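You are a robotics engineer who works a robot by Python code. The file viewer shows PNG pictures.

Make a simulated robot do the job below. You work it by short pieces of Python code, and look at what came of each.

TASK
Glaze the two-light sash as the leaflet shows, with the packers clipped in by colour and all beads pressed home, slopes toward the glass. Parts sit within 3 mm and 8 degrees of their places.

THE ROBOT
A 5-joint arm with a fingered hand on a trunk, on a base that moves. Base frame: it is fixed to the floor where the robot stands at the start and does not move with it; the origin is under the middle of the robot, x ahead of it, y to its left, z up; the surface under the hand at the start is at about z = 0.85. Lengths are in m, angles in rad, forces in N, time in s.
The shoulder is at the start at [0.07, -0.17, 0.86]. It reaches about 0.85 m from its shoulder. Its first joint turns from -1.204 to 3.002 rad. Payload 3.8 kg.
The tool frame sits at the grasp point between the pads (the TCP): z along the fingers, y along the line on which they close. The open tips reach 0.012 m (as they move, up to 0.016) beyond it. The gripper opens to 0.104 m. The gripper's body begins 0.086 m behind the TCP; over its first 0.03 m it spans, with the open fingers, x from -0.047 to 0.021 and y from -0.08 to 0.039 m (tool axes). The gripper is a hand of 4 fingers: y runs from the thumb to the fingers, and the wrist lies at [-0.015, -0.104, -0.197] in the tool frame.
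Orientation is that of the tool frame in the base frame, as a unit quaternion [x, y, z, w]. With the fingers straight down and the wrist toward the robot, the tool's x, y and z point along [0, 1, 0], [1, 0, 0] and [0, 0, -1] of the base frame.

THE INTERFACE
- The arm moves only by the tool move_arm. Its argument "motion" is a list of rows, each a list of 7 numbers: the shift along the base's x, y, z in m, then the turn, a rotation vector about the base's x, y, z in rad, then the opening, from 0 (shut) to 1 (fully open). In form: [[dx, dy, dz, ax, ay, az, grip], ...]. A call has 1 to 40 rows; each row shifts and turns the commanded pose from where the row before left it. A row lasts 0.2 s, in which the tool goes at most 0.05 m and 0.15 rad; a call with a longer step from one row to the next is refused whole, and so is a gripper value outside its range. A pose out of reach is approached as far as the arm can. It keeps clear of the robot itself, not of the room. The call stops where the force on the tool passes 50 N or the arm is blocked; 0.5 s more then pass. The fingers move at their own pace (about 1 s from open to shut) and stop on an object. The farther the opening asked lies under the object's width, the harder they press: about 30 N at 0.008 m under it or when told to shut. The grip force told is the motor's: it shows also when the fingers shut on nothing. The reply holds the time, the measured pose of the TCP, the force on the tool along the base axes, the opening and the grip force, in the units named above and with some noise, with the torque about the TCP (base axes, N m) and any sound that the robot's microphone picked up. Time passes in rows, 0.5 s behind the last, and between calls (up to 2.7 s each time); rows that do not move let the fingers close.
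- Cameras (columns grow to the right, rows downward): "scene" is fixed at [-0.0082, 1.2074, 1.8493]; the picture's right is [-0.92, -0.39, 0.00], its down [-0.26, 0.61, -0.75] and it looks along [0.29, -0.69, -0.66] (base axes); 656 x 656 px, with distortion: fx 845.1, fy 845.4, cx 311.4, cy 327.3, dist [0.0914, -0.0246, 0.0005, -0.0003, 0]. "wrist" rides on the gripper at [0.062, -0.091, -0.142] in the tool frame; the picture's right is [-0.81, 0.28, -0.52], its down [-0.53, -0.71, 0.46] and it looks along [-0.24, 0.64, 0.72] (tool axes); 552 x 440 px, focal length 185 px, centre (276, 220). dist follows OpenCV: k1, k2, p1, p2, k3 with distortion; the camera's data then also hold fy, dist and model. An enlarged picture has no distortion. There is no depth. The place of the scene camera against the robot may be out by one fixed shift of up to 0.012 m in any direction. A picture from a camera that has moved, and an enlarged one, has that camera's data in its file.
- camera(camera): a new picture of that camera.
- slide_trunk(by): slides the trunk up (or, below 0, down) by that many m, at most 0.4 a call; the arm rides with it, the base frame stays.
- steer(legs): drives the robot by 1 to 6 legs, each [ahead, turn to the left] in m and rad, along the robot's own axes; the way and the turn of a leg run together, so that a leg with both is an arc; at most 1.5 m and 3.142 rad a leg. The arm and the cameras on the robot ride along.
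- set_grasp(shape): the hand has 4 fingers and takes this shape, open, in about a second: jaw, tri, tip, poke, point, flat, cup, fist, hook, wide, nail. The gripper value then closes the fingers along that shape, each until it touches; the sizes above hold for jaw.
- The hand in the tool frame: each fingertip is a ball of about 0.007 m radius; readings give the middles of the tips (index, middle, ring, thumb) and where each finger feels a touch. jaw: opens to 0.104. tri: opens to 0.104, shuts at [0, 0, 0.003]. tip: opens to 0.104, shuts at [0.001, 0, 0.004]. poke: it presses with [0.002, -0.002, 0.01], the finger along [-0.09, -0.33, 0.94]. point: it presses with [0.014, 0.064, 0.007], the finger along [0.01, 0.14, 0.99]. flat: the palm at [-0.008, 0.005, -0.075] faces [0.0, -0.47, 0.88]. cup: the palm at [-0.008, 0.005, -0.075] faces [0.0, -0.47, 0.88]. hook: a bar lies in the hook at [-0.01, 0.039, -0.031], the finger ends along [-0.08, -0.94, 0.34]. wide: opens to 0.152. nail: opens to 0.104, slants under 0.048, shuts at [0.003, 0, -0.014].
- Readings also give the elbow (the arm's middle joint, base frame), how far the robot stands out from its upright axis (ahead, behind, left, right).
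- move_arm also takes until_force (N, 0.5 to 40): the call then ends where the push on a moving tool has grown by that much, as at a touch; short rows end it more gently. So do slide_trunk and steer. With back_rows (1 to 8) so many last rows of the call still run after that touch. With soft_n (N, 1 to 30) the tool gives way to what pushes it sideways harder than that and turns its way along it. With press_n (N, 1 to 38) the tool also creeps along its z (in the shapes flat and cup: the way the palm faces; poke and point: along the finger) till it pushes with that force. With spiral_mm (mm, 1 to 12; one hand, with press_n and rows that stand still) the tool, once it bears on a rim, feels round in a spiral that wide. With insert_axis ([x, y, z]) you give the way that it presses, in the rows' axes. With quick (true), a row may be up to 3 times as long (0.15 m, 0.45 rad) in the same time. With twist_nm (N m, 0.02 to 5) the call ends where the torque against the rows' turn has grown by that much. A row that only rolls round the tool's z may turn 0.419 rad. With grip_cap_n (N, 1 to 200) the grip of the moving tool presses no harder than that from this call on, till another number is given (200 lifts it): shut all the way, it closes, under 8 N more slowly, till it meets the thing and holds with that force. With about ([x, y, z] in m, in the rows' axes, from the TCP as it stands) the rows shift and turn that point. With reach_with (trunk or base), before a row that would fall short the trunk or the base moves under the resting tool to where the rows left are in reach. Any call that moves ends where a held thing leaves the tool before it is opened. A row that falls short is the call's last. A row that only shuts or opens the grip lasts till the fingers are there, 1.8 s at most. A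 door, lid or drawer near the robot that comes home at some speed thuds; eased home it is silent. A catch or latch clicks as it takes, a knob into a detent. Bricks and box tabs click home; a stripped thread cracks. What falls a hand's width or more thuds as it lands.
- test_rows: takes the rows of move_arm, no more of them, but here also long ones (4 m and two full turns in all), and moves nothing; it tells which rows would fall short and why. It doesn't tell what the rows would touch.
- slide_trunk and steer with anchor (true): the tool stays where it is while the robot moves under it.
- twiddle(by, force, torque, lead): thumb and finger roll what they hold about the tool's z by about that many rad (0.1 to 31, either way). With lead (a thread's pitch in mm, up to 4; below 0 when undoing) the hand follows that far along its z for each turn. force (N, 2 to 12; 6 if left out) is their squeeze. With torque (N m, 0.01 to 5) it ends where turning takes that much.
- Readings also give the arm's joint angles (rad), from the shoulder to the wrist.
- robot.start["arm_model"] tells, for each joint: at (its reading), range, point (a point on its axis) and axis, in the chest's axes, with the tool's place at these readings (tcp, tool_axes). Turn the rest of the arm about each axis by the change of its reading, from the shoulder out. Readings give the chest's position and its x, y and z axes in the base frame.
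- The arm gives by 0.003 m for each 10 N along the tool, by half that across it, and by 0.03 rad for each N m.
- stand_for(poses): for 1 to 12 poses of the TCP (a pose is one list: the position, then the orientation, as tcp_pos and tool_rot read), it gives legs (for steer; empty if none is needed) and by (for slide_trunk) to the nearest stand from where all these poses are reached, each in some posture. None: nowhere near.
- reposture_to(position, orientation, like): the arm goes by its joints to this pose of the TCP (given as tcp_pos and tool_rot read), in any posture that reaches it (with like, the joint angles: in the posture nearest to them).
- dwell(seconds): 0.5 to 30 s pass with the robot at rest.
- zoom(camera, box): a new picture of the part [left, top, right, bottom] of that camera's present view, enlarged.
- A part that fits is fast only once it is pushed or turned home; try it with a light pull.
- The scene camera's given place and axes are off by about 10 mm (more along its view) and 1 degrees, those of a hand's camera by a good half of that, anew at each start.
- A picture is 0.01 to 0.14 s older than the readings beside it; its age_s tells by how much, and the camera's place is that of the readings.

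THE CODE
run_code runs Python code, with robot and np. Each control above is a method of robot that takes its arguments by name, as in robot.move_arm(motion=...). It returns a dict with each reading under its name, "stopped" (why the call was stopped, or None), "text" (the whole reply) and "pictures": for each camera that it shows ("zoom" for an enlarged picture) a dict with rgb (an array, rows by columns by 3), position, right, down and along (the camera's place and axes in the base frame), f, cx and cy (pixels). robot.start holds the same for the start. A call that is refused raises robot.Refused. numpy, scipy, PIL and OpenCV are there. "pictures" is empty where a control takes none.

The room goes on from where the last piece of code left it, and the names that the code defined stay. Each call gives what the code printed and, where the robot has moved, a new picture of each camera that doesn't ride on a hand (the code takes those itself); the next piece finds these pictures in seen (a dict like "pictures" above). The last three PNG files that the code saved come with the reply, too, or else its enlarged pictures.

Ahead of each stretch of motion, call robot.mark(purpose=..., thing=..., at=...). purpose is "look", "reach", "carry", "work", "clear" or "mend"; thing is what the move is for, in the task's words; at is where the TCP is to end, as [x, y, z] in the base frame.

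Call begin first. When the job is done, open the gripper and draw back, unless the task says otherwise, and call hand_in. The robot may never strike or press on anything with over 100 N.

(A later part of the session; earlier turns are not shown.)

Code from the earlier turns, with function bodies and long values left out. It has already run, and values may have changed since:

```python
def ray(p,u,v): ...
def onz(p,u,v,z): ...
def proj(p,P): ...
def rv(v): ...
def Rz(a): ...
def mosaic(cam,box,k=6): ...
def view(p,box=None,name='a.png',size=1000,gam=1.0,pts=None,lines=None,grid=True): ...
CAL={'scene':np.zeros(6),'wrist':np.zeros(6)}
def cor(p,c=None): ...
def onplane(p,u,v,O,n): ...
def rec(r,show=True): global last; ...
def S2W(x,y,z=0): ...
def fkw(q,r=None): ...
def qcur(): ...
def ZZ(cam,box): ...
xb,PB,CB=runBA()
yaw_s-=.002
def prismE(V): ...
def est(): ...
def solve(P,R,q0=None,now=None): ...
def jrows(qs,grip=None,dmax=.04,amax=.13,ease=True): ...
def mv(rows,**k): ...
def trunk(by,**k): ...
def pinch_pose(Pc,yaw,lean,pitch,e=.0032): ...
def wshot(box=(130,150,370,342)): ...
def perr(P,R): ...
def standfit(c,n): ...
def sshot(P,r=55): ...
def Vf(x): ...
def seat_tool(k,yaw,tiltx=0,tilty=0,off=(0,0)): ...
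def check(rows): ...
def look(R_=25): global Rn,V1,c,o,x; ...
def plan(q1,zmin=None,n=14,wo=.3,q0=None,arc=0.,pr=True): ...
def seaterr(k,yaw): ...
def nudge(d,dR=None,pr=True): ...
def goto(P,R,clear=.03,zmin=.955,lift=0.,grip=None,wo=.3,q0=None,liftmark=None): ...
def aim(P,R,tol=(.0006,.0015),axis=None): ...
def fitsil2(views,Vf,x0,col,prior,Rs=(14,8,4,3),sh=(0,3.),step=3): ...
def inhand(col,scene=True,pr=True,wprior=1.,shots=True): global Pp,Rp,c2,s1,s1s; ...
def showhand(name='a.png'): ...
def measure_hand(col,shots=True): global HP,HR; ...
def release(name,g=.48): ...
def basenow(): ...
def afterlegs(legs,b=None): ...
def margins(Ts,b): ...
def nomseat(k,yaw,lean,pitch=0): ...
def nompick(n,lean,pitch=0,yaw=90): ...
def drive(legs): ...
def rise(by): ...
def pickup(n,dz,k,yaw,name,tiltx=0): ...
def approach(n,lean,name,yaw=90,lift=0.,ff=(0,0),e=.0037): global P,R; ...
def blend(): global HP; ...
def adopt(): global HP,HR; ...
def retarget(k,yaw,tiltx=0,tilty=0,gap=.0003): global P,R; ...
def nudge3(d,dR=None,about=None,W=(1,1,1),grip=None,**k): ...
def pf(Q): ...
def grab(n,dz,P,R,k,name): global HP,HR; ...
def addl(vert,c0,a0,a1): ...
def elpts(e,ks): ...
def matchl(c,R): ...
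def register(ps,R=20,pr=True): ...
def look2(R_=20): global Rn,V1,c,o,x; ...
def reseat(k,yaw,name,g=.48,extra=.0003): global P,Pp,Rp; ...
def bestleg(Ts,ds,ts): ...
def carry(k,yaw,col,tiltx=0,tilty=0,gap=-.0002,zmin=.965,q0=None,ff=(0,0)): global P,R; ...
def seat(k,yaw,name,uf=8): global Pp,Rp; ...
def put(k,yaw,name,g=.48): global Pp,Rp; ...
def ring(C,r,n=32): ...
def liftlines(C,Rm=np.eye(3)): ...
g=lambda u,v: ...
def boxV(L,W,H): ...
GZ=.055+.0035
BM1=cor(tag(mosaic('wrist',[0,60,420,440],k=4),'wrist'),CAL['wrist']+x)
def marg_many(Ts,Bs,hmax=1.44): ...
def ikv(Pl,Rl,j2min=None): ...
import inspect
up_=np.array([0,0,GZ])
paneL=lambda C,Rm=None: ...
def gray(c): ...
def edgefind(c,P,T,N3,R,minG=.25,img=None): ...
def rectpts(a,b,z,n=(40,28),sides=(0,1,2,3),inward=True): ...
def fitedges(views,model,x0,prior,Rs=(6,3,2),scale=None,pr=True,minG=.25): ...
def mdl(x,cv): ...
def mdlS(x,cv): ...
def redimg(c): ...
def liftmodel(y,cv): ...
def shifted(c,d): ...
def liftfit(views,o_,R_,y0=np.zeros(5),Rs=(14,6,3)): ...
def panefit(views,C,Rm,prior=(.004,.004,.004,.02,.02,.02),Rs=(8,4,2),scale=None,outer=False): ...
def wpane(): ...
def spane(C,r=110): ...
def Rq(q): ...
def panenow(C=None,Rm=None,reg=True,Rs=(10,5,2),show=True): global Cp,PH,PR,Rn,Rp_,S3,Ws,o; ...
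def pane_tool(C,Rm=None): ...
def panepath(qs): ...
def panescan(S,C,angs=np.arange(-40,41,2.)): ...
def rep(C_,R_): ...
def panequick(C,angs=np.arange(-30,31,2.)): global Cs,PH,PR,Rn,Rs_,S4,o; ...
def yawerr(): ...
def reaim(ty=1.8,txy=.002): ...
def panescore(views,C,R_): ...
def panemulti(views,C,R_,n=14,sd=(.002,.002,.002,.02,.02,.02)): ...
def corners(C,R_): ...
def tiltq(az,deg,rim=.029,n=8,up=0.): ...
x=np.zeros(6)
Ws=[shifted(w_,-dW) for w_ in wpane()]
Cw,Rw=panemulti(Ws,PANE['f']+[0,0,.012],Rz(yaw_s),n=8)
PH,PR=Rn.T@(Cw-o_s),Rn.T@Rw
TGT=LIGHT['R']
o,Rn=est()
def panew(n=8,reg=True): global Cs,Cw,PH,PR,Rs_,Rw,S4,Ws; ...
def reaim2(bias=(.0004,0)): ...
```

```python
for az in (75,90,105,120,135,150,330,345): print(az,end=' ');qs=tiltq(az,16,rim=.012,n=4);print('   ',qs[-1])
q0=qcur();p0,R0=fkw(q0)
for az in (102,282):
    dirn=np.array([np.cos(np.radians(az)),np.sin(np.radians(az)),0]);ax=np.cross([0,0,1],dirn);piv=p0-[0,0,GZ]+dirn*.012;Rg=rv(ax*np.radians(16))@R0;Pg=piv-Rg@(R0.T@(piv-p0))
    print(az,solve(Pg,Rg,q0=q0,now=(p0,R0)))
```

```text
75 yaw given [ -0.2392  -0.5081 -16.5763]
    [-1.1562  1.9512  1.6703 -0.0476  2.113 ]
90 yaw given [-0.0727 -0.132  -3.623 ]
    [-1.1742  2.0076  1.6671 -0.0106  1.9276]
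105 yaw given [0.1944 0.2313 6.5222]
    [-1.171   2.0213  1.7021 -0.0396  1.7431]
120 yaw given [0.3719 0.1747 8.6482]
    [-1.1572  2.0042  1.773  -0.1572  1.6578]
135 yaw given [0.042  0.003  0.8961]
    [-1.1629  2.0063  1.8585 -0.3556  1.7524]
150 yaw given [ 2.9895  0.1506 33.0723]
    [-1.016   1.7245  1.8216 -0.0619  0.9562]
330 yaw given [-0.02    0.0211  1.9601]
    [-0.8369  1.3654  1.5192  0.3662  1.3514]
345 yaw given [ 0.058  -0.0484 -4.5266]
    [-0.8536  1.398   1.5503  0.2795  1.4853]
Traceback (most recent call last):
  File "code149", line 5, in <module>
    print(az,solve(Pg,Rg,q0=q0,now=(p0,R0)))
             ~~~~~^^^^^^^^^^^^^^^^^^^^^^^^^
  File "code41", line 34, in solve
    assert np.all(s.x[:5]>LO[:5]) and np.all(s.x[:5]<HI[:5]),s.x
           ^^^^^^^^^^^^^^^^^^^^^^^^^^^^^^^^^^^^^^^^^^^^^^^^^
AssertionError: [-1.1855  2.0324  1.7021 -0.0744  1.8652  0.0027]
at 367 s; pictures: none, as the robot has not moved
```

```python
robot.mark(purpose='work',thing='peel the suction lifter off the second pane',at=[float(v) for v in TGT+up_+[.011,-.011,.002]])
trunk(-.004,until_force=14)
rows,path=jrows(tiltq(315,16,rim=.012,n=10),dmax=.004,amax=.03);check(rows);print(len(rows))
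r=mv(rows,until_force=22);print(r['torque'],r['fingertips'])
look2();Ws=wpane();Cw,Rw=panemulti(Ws,TGT,Rz(yaw_s),n=6);print(*rep(Cw,Rw));corners(Cw,Rw)
W1=cor(ZZ('wrist',[205,212,315,300]),CAL['wrist']+x);s1=sshot(TGT+[0,0,.03])
view(W1,name='b.png',size=900,gam=.8,lines=liftlines(Cw,Rw));view(s1,name='a.png',size=900,gam=.8,lines=liftlines(Cw,Rw))
```

```text
t 368.1 tcp [0.424, 0.1007, 0.9644] F [1.6, 0.1, -8.5] w 0.0195 ff 30.2 chest 1.4183 {'stopped': 'the force on the tool changed by as much as was asked; the commanded pose is now the measured one', 'touch': [[0.0078, 0.0122, 0.0037], [-0.0074, 0.013, 0.0027], None, [-0.0014, -0.0192, 0.0026]]}
yaw given [-0.0676  0.087   8.0525]
16
t 371.6 tcp [0.4315, 0.0905, 0.9688] F [-4.2, 5.0, -1.0] w 0.0205 ff 29.9 chest 1.4189 {'touch': [[0.01, 0.0139, 0.0039], [-0.0065, 0.0152, 0.0042], None, [0.0011, -0.0167, 0.0035]]}
[-0.22, -0.13, -0.2] [[0.0117, 0.0183, 0.0043], [-0.0082, 0.018, 0.0041], [-0.0255, -0.0041, -0.0663], [0.0007, -0.0218, 0.0023]]
reg pts 37 lines 161 rms 0.20 off mm [-0.9208 -1.8916 -1.307 ] mrad [-1.2604 -0.2907  0.6403]
[426, 426, 426, 426, 295, 261]
[ 0.7 -0.6  0.5] [0.65 0.18 0.78]
[[1.8, -2.0, -0.2], [1.8, 1.3, -0.9], [-0.5, -2.0, 1.8], [-0.6, 1.3, 1.1]]
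at 372 s; pictures: scene, b.png, a.png
```

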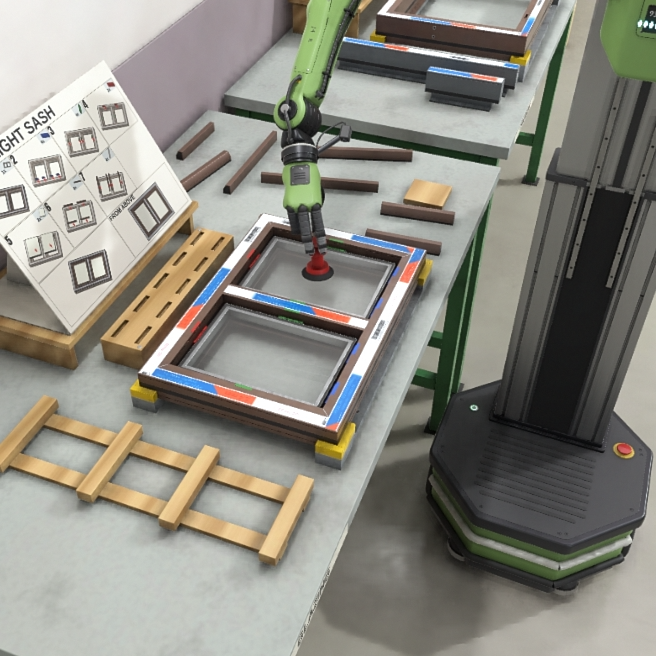

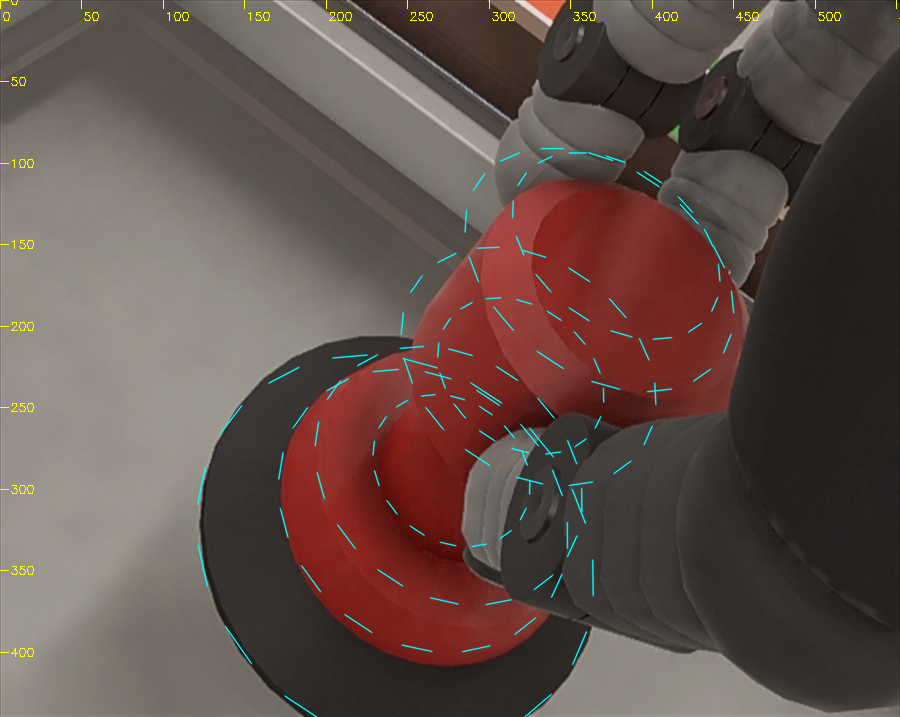

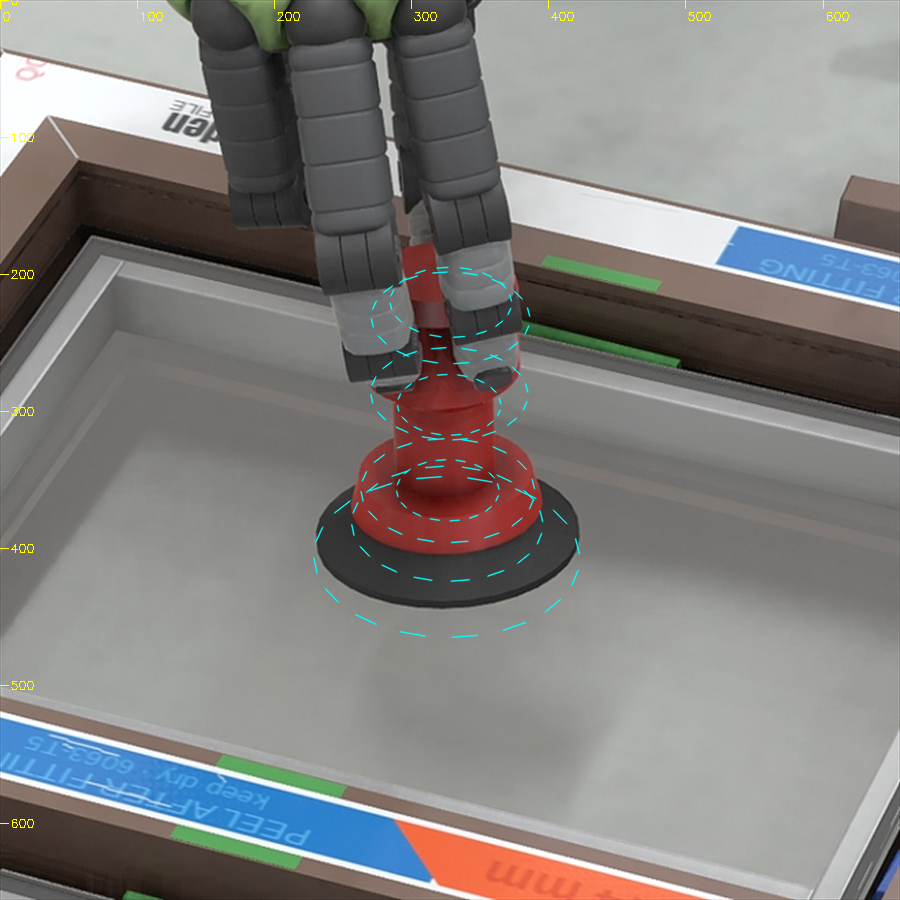

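```python
rows,path=jrows(tiltq(310,7,rim=0.,up=-.003),dmax=.003,amax=.02);check(rows);print(len(rows))
r=mv(rows,until_force=22);print(r['torque'],r['fingertips'])
look2();Ws=wpane();Cw,Rw=panemulti(Ws,TGT,Rz(yaw_s),n=6);print(*rep(Cw,Rw));corners(Cw,Rw)
s1=sshot(TGT+[0,0,.03]);view(s1,name='a.png',size=900,gam=.8,lines=liftlines(Cw,Rw))
```

```text
yaw given [ 0.0072 -0.01   -1.1653]
8
t 373.7 tcp [0.4382, 0.0861, 0.9685] F [-1.0, 0.2, 13.0] w 0.0247 ff 29.7 chest 1.4191 {'touch': [[0.0073, 0.0141, 0.0022], [-0.0091, 0.0136, 0.0025], None, [-0.001, -0.017, 0.0029]]}
[-0.13, -0.1, -0.01] [[0.0098, 0.0173, 0.0044], [-0.0109, 0.0178, 0.0021], [-0.0255, -0.0041, -0.0663], [-0.0013, -0.0215, 0.0023]]
reg pts 30 lines 120 rms 0.16 off mm [-1.4565 -1.2646  0.1823] mrad [ 0.5601  0.9723 -0.5822]
[413, 413, 413, 413, 367, 287]
[ 0.5 -0.3  0.1] [0.27 0.17 0.73]
[[1.6, -1.7, 0.0], [1.5, 1.4, -0.7], [-0.6, -1.7, 0.8], [-0.6, 1.4, 0.1]]
at 374 s; pictures: scene, a.png
```

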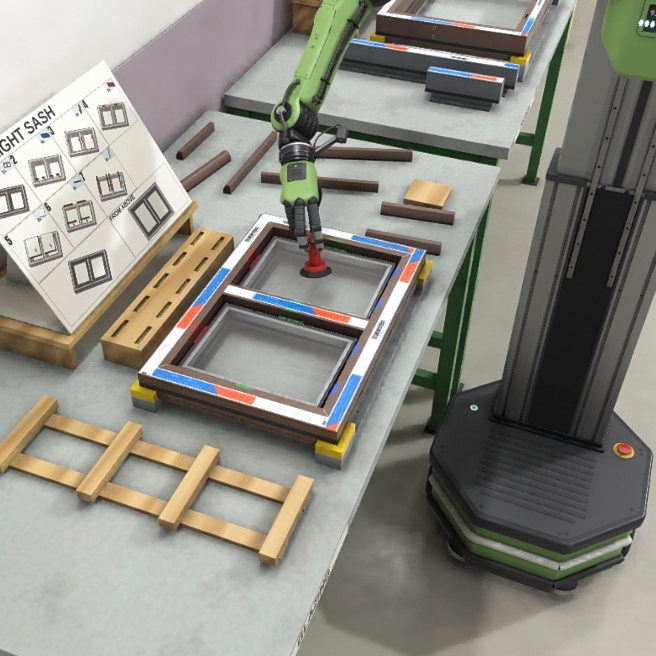

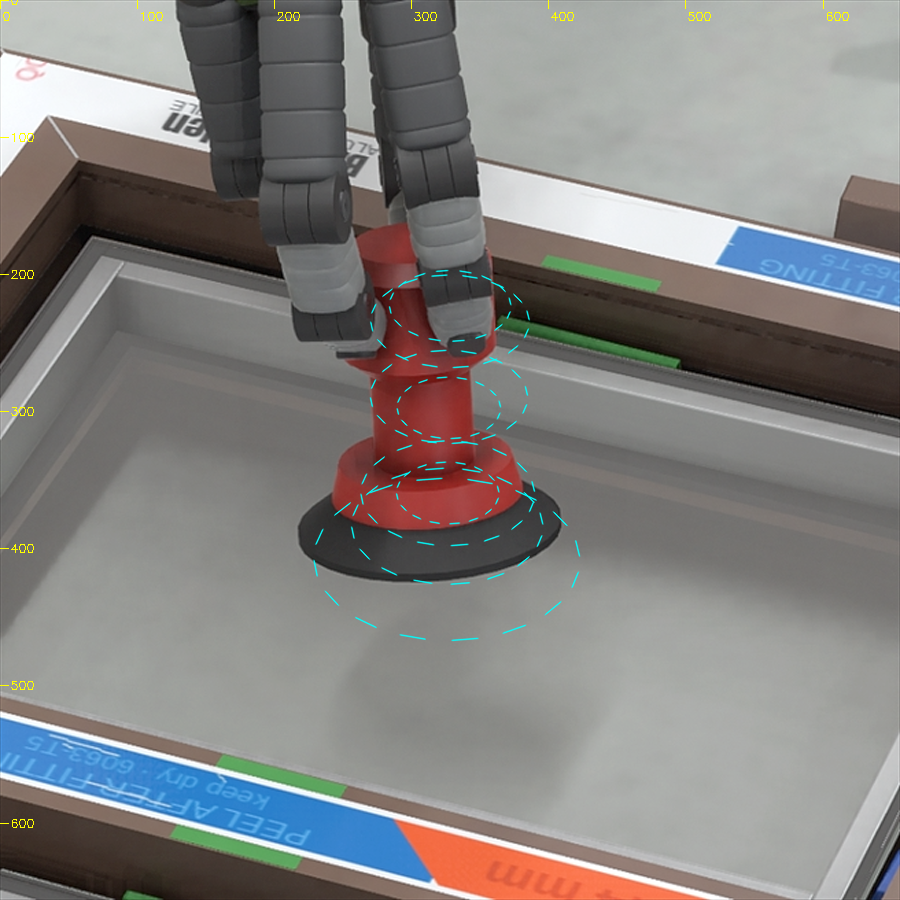

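```python
robot.mark(purpose='clear',thing='suction lifter off the second pane',at=[.438,.086,1.03])
r=trunk(.062,until_force=19);print(r['fingertips'])
S4=sshot(S2W(-.13,.2,-.01),140);view(S4,name='a.png',size=1100)
s1=sshot(np.array(last['tcp_pos'])-[0,0,.03]);o,Rn=est();W1=cor(ZZ('wrist',[205,212,315,300]),CAL['wrist']+x)
y,C_,Rm_=liftfit([W1,s1],o,Rn,Rs=(25,14,6,3));print(y*1e3);view(W1,name='b.png',size=800,lines=liftlines(C_,Rm_),gam=.8)
```

```text
t 378.1 tcp [0.4398, 0.083, 1.0232] F [-0.8, 0.4, -1.4] w 0.021 ff 30.0 chest 1.4776 {'touch': [[0.0092, 0.0114, 0.0027], [-0.007, 0.0134, 0.0039], None, [-0.0002, -0.0195, 0.0031]]}
[[0.0114, 0.015, 0.0031], [-0.0084, 0.017, 0.0026], [-0.0255, -0.0041, -0.0663], [0.0006, -0.0233, 0.0028]]
inliers [34, 22, 8, 5] of [37, 67, 26, 22] sd [0.08 0.08 0.07 1.97 1.83]
[  0.08    -3.1101   1.0488   8.2028 -62.5027]
at 378 s; pictures: scene, a.png, b.png
```

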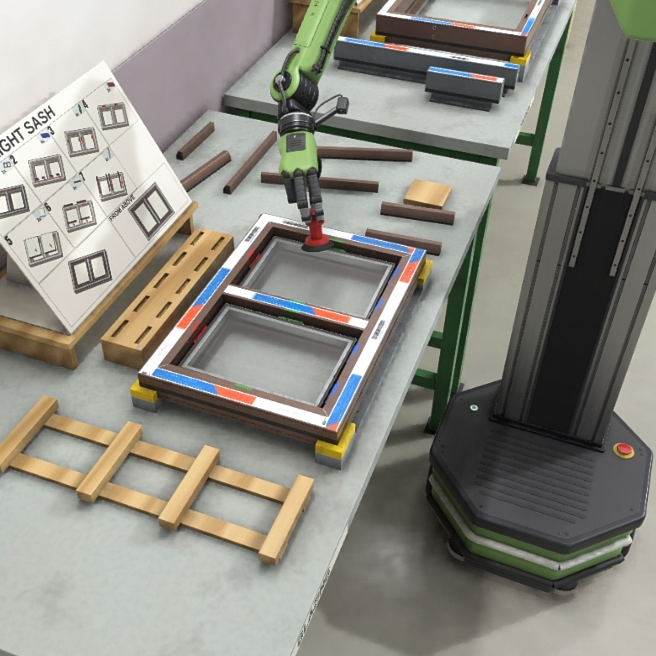

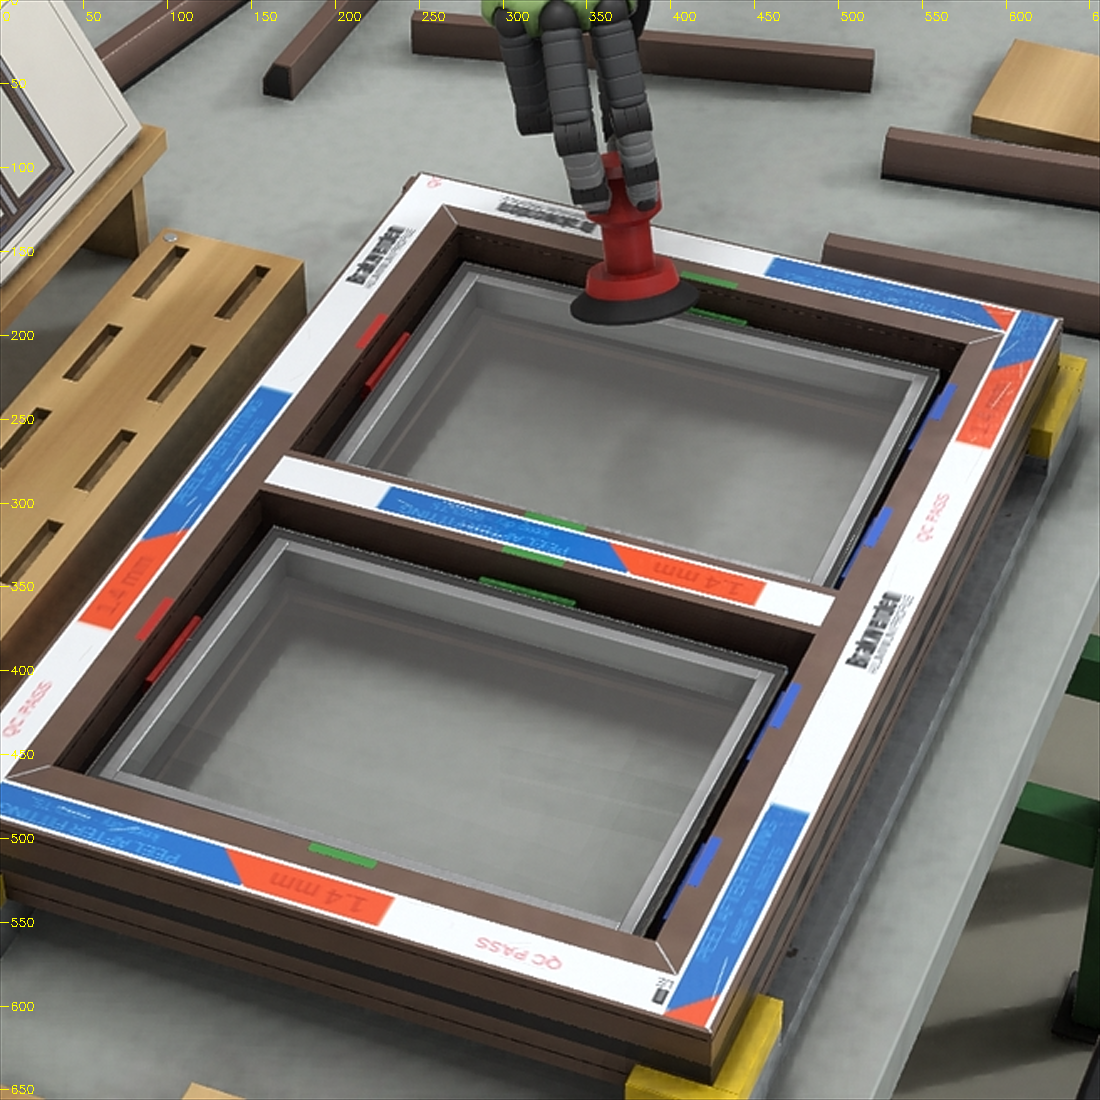

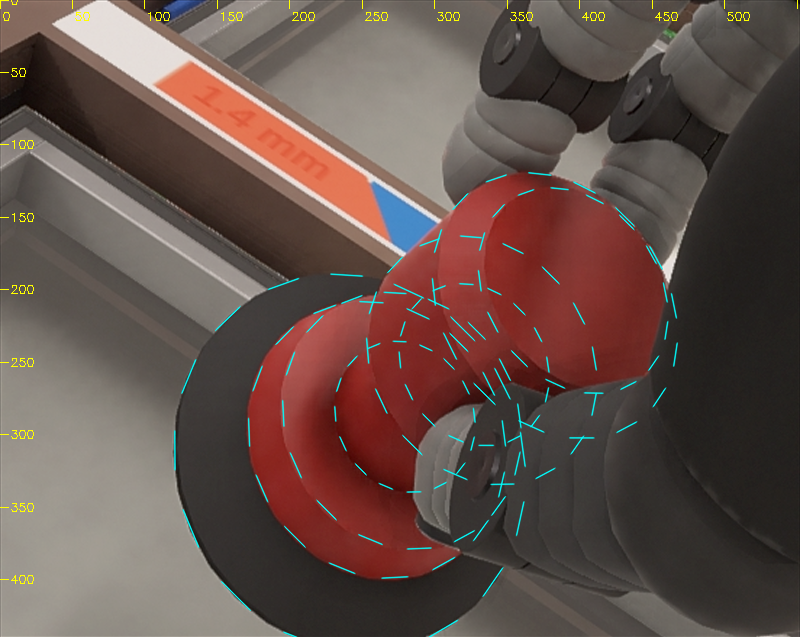

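```python
print(PB if not isinstance(PB,dict) else {k:np.round(v,4) for k,v in PB.items()})
for i,P_ in enumerate([[.738,-.16,.86],[.895,-.25,.86],[.41,-.17,.86]]):
    s_=sshot(np.array(P_),r=30 if i<2 else 55);view(s_,name='abc'[i]+'.png',size=900,gam=.65)
```

```text
{'gask': array([0.541 , 0.0185, 0.8802]), 'leaf': array([0.7346, 0.0078, 0.9313]), 'stand': array([0.6245, 0.0363, 0.8976]), 'b3a': array([ 0.7299, -0.1583,  0.8501]), 'b3b': array([ 0.7299, -0.1577,  0.8715]), 'b3c': array([ 0.7342, -0.4144,  0.8715]), 'b3d': array([ 0.7346, -0.4148,  0.85  ]), 'b5a': array([ 0.6539, -0.3604,  0.85  ]), 'b5b': array([ 0.6597, -0.3768,  0.8714]), 'n1': array([ 0.6742, -0.9374,  0.9127]), 'n2': array([ 0.6807, -0.9606,  0.9559]), 'n3': array([ 0.6895, -0.9429,  0.9074]), 'n4': array([ 0.6282, -0.8696,  0.9199]), 'lt': array([0.8805, 0.0026, 1.1858]), 'f0': array([ 0.4939, -0.0134,  0.9181]), 'f3': array([ 0.5205, -0.0189,  0.9181]), 'f5': array([ 0.5394, -0.0141,  0.9181]), 'f6': array([0.5773, 0.0672, 0.9181]), 'f7': array([0.5821, 0.0355, 0.9181]), 'f10': array([0.5823, 0.0212, 0.9181]), 'f15': array([0.5822, 0.0507, 0.9181]), 'f19': array([ 0.5673, -0.0063,  0.9181]), 'f22': array([ 0.5875, -0.0258,  0.9181]), 'f32': array([0.5699, 0.1596, 0.9181]), 'f38': array([0.584 , 0.1594, 0.9181]), 'f70': array([0.5558, 0.0868, 0.9181]), 'f71': array([0.5554, 0.114 , 0.9181]), 'f72': array([0.4388, 0.0014, 0.9181]), 'f1': array([0.2773, 0.4392, 0.9181]), 'f2': array([0.274 , 0.2325, 0.9181]), 'f4': array([0.576 , 0.4467, 0.9181]), 'f8': array([0.2729, 0.201 , 0.9181]), 'f9': array([0.5606, 0.4272, 0.9181]), 'f11': array([0.5499, 0.2188, 0.9181]), 'f13': array([0.2728, 0.216 , 0.9181]), 'f14': array([0.2731, 0.1867, 0.9181]), 'f16': array([0.5502, 0.2017, 0.9181]), 'f17': array([0.2772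, 0.423 , 0.9181]), 'f18': array([0.2947, 0.1977, 0.9181]), 'f20': array([0.2944, 0.2149, 0.9181]), 'f21': array([0.4968, 0.2162, 0.9181]), 'f24': array([0.5603, 0.4456, 0.9181]), 'f25': array([0.3245, 0.2136, 0.9181]), 'f26': array([0.4973, 0.2018, 0.9181]), 'f27': array([0.3919, 0.443 , 0.918 ]), 'f28': array([0.2605, 0.3252, 0.9181]), 'f30': array([0.5804, 0.3325, 0.9181]), 'f31': array([0.3244, 0.1992, 0.9181]), 'f34': array([0.3919, 0.4287, 0.9181]), 'f36': array([0.3804, 0.2155, 0.9181]), 'f37': array([0.5661, 0.3328, 0.9181]), 'f40': array([0.5814, 0.2755, 0.9181]), 'f41': array([0.4486, 0.445 , 0.9181]), 'f43': array([0.2746, 0.3253, 0.9181]), 'f45': array([0.4629, 0.4293, 0.9181]), 'f46': array([0.5746, 0.4034, 0.9181]), 'f48': array([0.5673, 0.2619, 0.9181]), 'f49': array([0.395 , 0.2   , 0.9181]), 'f54': array([0.2589, 0.4282, 0.9181]), 'f55': array([0.2871, 0.3768, 0.9181]), 'f56': array([0.291 , 0.1572, 0.9181]), 'f57': array([0.2889, 0.2805, 0.9181]), 'f58': array([0.2893, 0.2554, 0.9181]), 'f59': array([0.2914, 0.132 , 0.9181]), 'f60': array([0.2877, 0.3515, 0.9181]), 'f66': array([0.2915, 0.4121, 0.918 ]), 'f67': array([0.4441, 0.2129, 0.9181]), 'f68': array([0.5518, 0.3067, 0.918 ]), 'f69': array([0.5518, 0.333 , 0.9181]), 'f74': array([0.4355, 0.1954, 0.9181]), 'f75': array([0.4082, 0.1949, 0.9181]), 'f76': array([0.435 , 0.2208, 0.9181]), 'f77': array([0.4078, 0.2204, 0.9181]), 'f78': array([0.4317, 0.415 , 0.9181]), 'f79': array([0.4045, 0.4146, 0.9181]), 'A1': array([ 0.891 , -0.2444,  0.8714]), 'A2': array([ 0.8915, -0.2434,  0.85  ]), 'A3': array([ 0.8891, -0.3946,  0.8711]), 'A4': array([ 0.8891, -0.3948,  0.8501]), 'D1': array([ 0.439 , -0.2895,  0.872 ]), 'D2': array([ 0.4396, -0.2888,  0.85  ]), 'E1': array([ 0.4097, -0.4408,  0.8501]), 'E2': array([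 0.4154, -0.4578,  0.8716]), 'H1': array([ 0.6241, -0.0864,  0.8711]), 'H2': array([ 0.4723, -0.0902,  0.8715]), 'sc1': array([0.6936, 0.0442, 0.8974]), 'sc2': array([0.6259, 0.3797, 0.8981]), 'st2': array([0.7008, 0.0375, 0.8975]), 'yl': array([ 0.6023, -0.0403,  0.8893])}
at 378 s; pictures: a.png, b.png, c.png
```

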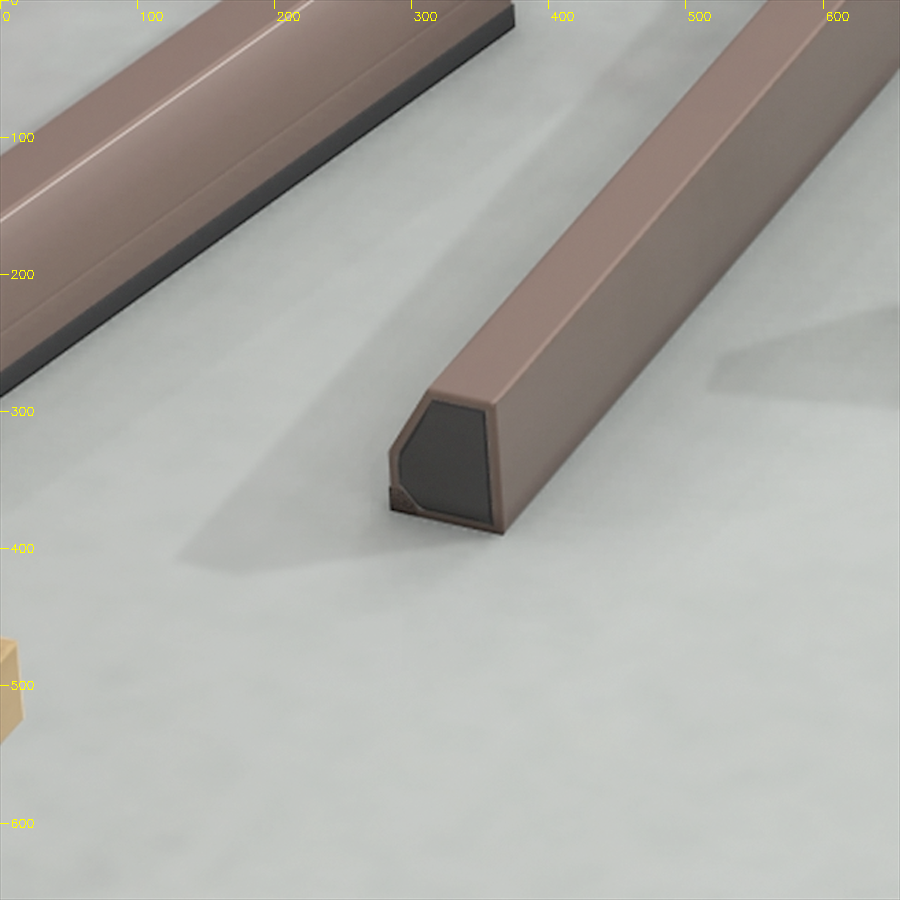

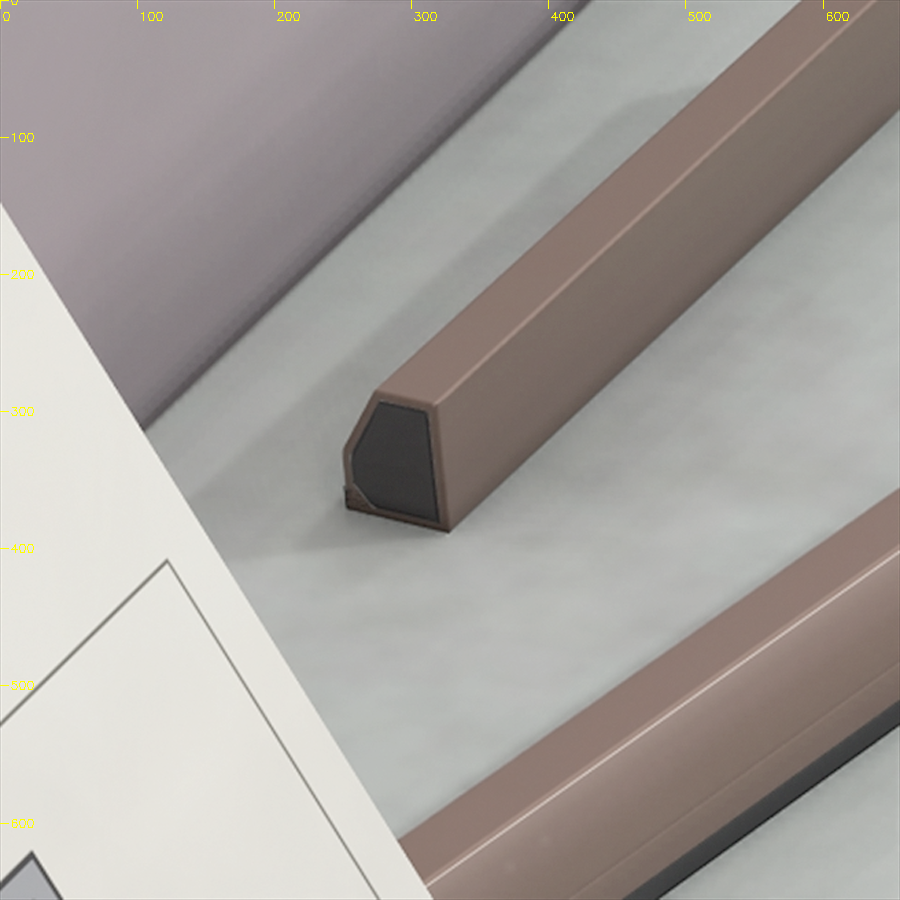

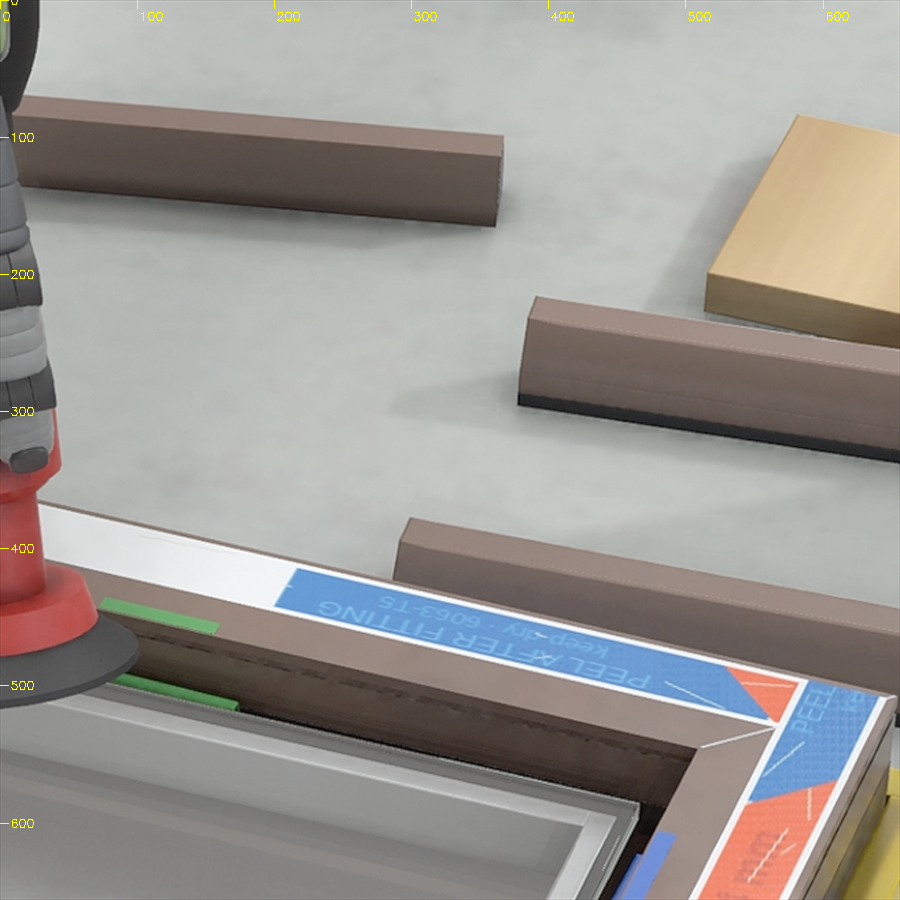

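```python
s_=sshot(np.array([.738,-.16,.86]),r=30);k_=656/900
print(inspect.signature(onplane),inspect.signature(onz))
for u in [(503,533),(497,403),(430,389),(389,452),(389,510),(389,487)]:
    d_=ray(s_,np.array(u)*k_);d_=np.array(d_).reshape(-1,3)[-1];t_=(-.158-s_['position'][1])/d_[1];print(np.round((s_['position']+t_*d_-[.7299,-.158,.85])*1e3,1))
print(CB.keys() if isinstance(CB,dict) else type(CB));print(type(BM1),BM1['rgb'].shape,BM1['position'],[ (k,CB[k]['rgb'].shape,np.round(CB[k]['position'],3)) for k in CB if k.startswith('W')])
view(BM1 if 'cam' not in BM1 else cor(BM1),name='a.png',size=1200,gam=.8)
```

```text
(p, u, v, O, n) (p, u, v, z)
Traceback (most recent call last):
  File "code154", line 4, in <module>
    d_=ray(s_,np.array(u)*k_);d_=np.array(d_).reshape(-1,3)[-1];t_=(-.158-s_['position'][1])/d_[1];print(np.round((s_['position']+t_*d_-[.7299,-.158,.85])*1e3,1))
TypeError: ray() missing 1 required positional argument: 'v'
at 378 s; pictures: 1214_zoom.png
```

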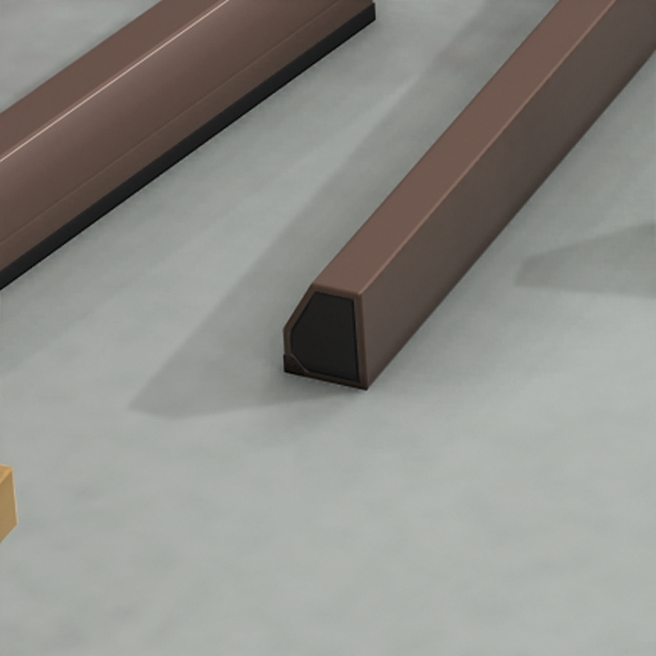

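```python
for u in [(503,533),(497,403),(430,389),(389,452),(389,510),(389,487)]:
    print(np.round((onplane(s_,u[0]*k_,u[1]*k_,np.array([.7299,-.158,.85]),np.array([-.017,1,0]))-[.7299,-.158,.85])*1e3,1))
print(CB.keys() if isinstance(CB,dict) else type(CB));print(type(BM1),BM1['rgb'].shape,BM1['position'],BM1.keys(),[ (k,CB[k]['rgb'].shape,np.round(CB[k]['position'],3)) for k in CB if k.startswith('W')])
view(BM1,name='a.png',size=1200,gam=.8);view(CB['W0'],name='b.png',size=1200,gam=.8);view(CB['W1'],name='c.png',size=1200,gam=.8)
```

```text
[-0.4 -0.  -0.1]
[-0.8 -0.  21.7]
[ 9.8  0.2 21.6]
[17.1  0.3  9.4]
[17.8  0.3 -0.5]
[17.5  0.3  3.4]
dict_keys(['SM', 'W0', 'W1', 'W2'])
<class 'dict'> (1520, 1680, 3) [ 0.2328 -0.299   1.1163] dict_keys(['position', 'right', 'down', 'along', 'rgb', 'f', 'cx', 'cy', 'cam', 'tp', 'tR', 'tips']) [('W0', (2189, 2745, 3), array([0.507, 0.009, 1.245])), ('W1', (1760, 1680, 3), array([ 0.185, -0.605,  1.174])), ('W2', (1760, 1680, 3), array([ 0.604, -0.024,  1.173]))]
at 378 s; pictures: a.png, b.png, c.png
```

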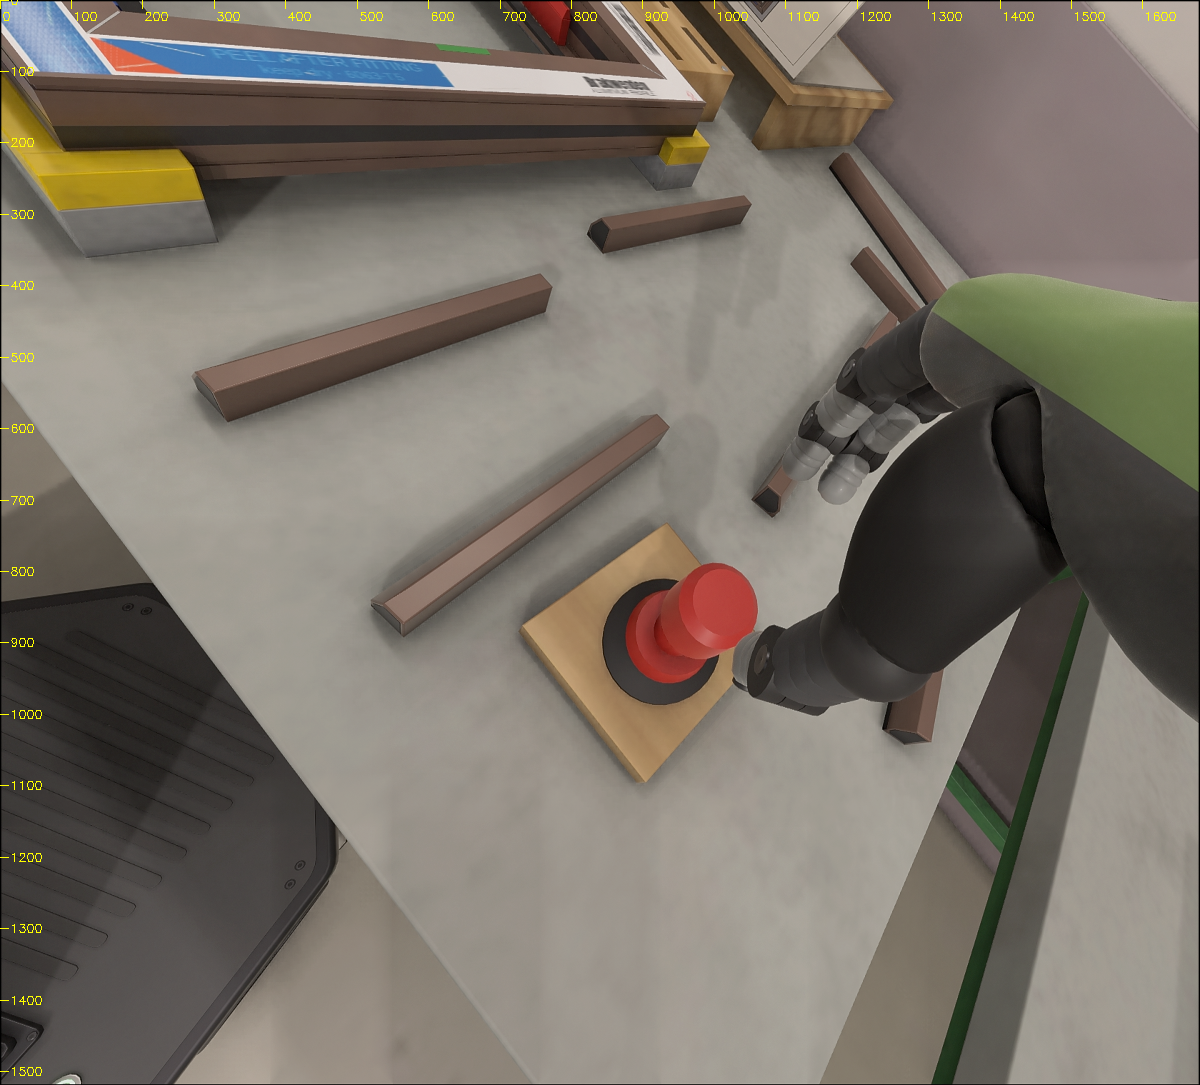

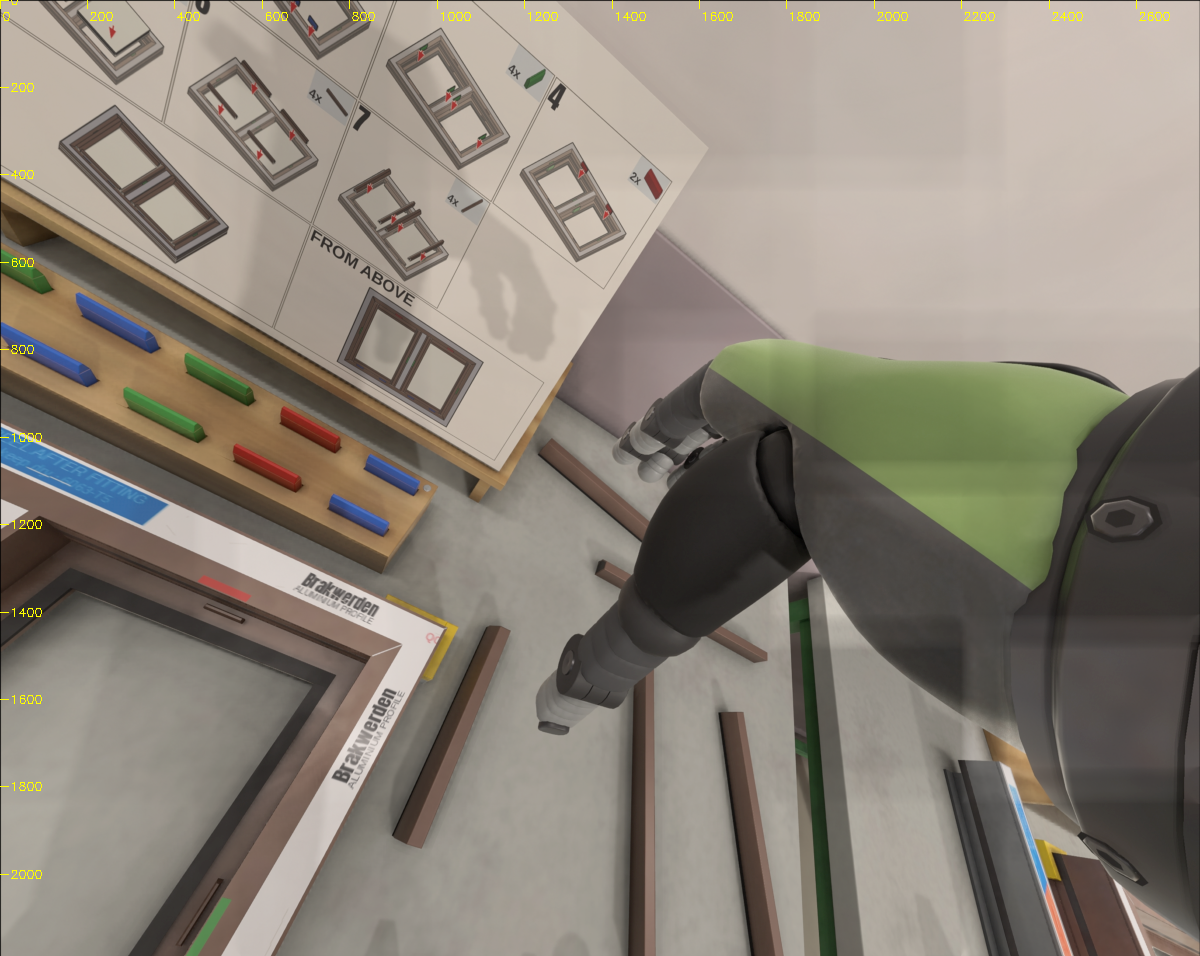

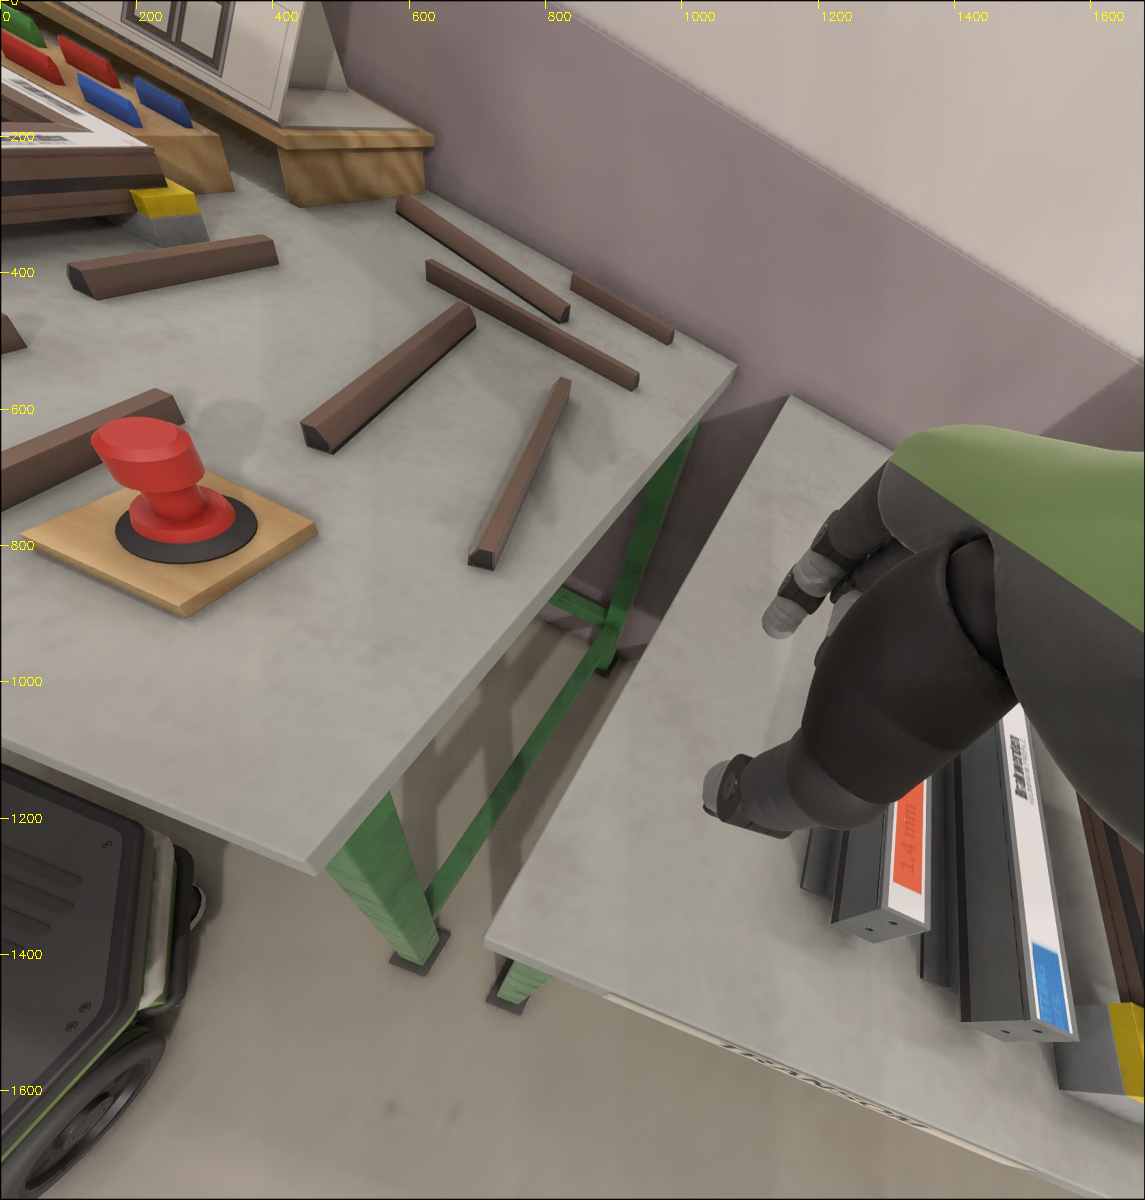

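```python
from scipy.spatial import ConvexHull
SEC=np.array([[0,0],[.018,0],[.018,.010],[.0105,.022],[0,.022]]);LS,LL=.1515,.257
def beadV(L,sec=None):
    sec=SEC if sec is None else sec;return np.array([[u,v,w] for v in (-L/2,L/2) for u,w in sec])
def beadW(b,L=None): return b['C']+beadV(b['L'] if L is None else L)@b['R'].T
def silsample(V0,cv,ds=.004):
    """silhouette samples as (i,j,t) on the hull of the projected vertices"""
    uv=proj(cv,V0);h=ConvexHull(uv).vertices;I=[]
    for a,b in zip(h,np.roll(h,-1)):
        n=int(np.clip(np.linalg.norm(V0[a]-V0[b])/ds,3,30));I+=[(a,b,t) for t in np.linspace(0,1,n+2)[1:-1]]
    I=np.array(I);return I[:,0].astype(int),I[:,1].astype(int),I[:,2:3]
def silfit(views,Vf,x0,prior,Rs=(12,6,3),scale=None,pr=True,minG=.25):
    x_=np.array(x0,float)
    for R_ in Rs:
        V0=Vf(x_);SS={id(cv):silsample(V0,cv) for cv in views}
        def model(xx,cv):
            V=Vf(xx);a,b,t=SS[id(cv)];P=V[a]*(1-t)+V[b]*t;T=V[b]-V[a];T=T/np.linalg.norm(T,axis=1,keepdims=True)
            N=np.cross(T,P-cv['position']);N/=np.linalg.norm(N,axis=1,keepdims=True);N*=np.sign((N*(P-V.mean(0))).sum(1))[:,None];return P,T,N
        x_,O=fitedges(views,model,x_,prior,Rs=(R_,),scale=scale,pr=pr and R_==Rs[-1],minG=minG)
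    return x_
def mk(p,q,L,side):
    p,q=np.array(p,float),np.array(q,float);v=(q-p)/np.linalg.norm(q-p);a=np.arctan2(v[1],v[0])+side*np.pi/2
    return {'C':np.r_[(p+q)/2,.85],'R':Rz(a),'L':L}
def onb(cv,u,v,k,z=.85): return onz(cv,u*k,v*k,z)[:2]
kB=1680/1200;kW=1760/1200
BEAD={'A':mk([.8913,-.2437],[.8891,-.3947],LS,1),'C':mk([.7299,-.158],[.7344,-.4146],LL,1),'H':mk([.4723,-.0902],[.6241,-.0864],LS,1),
 'E':mk([.4154,-.4578],[.6597,-.3768],LL,1),'D':mk([.4393,-.289],onb(CB['W1'],458,304,kW,.872),LL,-1),
 'G':mk(onb(BM1,228,421,kB),onb(BM1,549,311,kB),LS,1),'F':mk(onb(BM1,403,622,kB,.872),onb(BM1,669,428,kB,.872),LS,1),
 'B':mk(onb(CB['W1'],405,195,kW,.872),onb(CB['W1'],569,305,kW,.872),LL,-1)}
SN=mosaic('scene',[150,100,480,270],6) if False else None
for k_,b_ in BEAD.items():
    sv=sshot(b_['C'],70);vs=[sv,CB['W1']]+([BM1] if k_ in 'FGHB' else [])+([CB['W0']] if k_ in 'HDEC' else [])
    Vf=lambda xx:b_['C']+[xx[0],xx[1],0]+beadV(b_['L']+xx[3])@(Rz(xx[2])@b_['R']).T
    xx=silfit(vs,Vf,np.zeros(4),[.005,.005,.05,.002],Rs=(16,8,4,2));b_['C']=b_['C']+[xx[0],xx[1],0];b_['R']=Rz(xx[2])@b_['R']
    print(k_,np.round(b_['C'],4),'s %.1f'%np.degrees(np.arctan2(b_['R'][1,0],b_['R'][0,0])),'L %.1f'%((b_['L']+xx[3])*1e3),np.round(xx[:2]*1e3,1))
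ln=[e for b_ in BEAD.values() for e in prismE(beadW(b_))]
view(CB['W1'],[0,200,1200,900],name='a.png',size=1300,lines=ln,gam=.8);view(BM1,[200,150,1400,950],name='b.png',size=1300,lines=ln,gam=.8);view(sshot(np.array([.58,-.25,.86]),150),name='c.png',size=1300,lines=ln)
```

```text
inliers [78, 44] of [78, 47] sd [0.05 0.16 1.15 0.31]
A [ 0.89   -0.3186  0.85  ] s -1.0 L 151.3 [-0.2  0.6]
inliers [74, 61, 45] of [78, 78, 45] sd [0.04 0.1  0.48 0.2 ]
C [ 0.7317 -0.2864  0.85  ] s 1.0 L 256.8 [-0.4 -0.1]
inliers [11, 46, 75, 78] of [19, 71, 78, 78] sd [0.06 0.03 0.7  0.12]
H [ 0.5481 -0.0887  0.85  ] s 91.3 L 151.7 [-0.1 -0.4]
inliers [33, 51, 39] of [59, 53, 54] sd [0.08 0.06 0.68 0.16]
E [ 0.5376 -0.4172  0.85  ] s 108.3 L 257.3 [0.  0.1]
inliers [28, 58, 48] of [61, 78, 48] sd [0.08 0.05 0.68 0.17]
D [ 0.5646 -0.2581  0.85  ] s -76.2 L 257.4 [4.  2.4]
inliers [24, 7, 77] of [60, 8, 78] sd [0.06 0.03 0.73 0.11]
G [ 0.3305 -0.1289  0.85  ] s 94.6 L 151.6 [-1.3 -0.2]
inliers [48, 31, 43] of [62, 37, 49] sd [0.06 0.04 0.9  0.12]
F [ 0.3342 -0.2385  0.85  ] s 97.5 L 151.7 [ 0.3 -0.3]
inliers [48, 69, 54] of [51, 76, 57] sd [0.08 0.14 1.   0.28]
B [ 0.8308 -0.1631  0.85  ] s 170.1 L 255.5 [5.7 1.4]
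at 378 s; pictures: a.png, b.png, c.png
```

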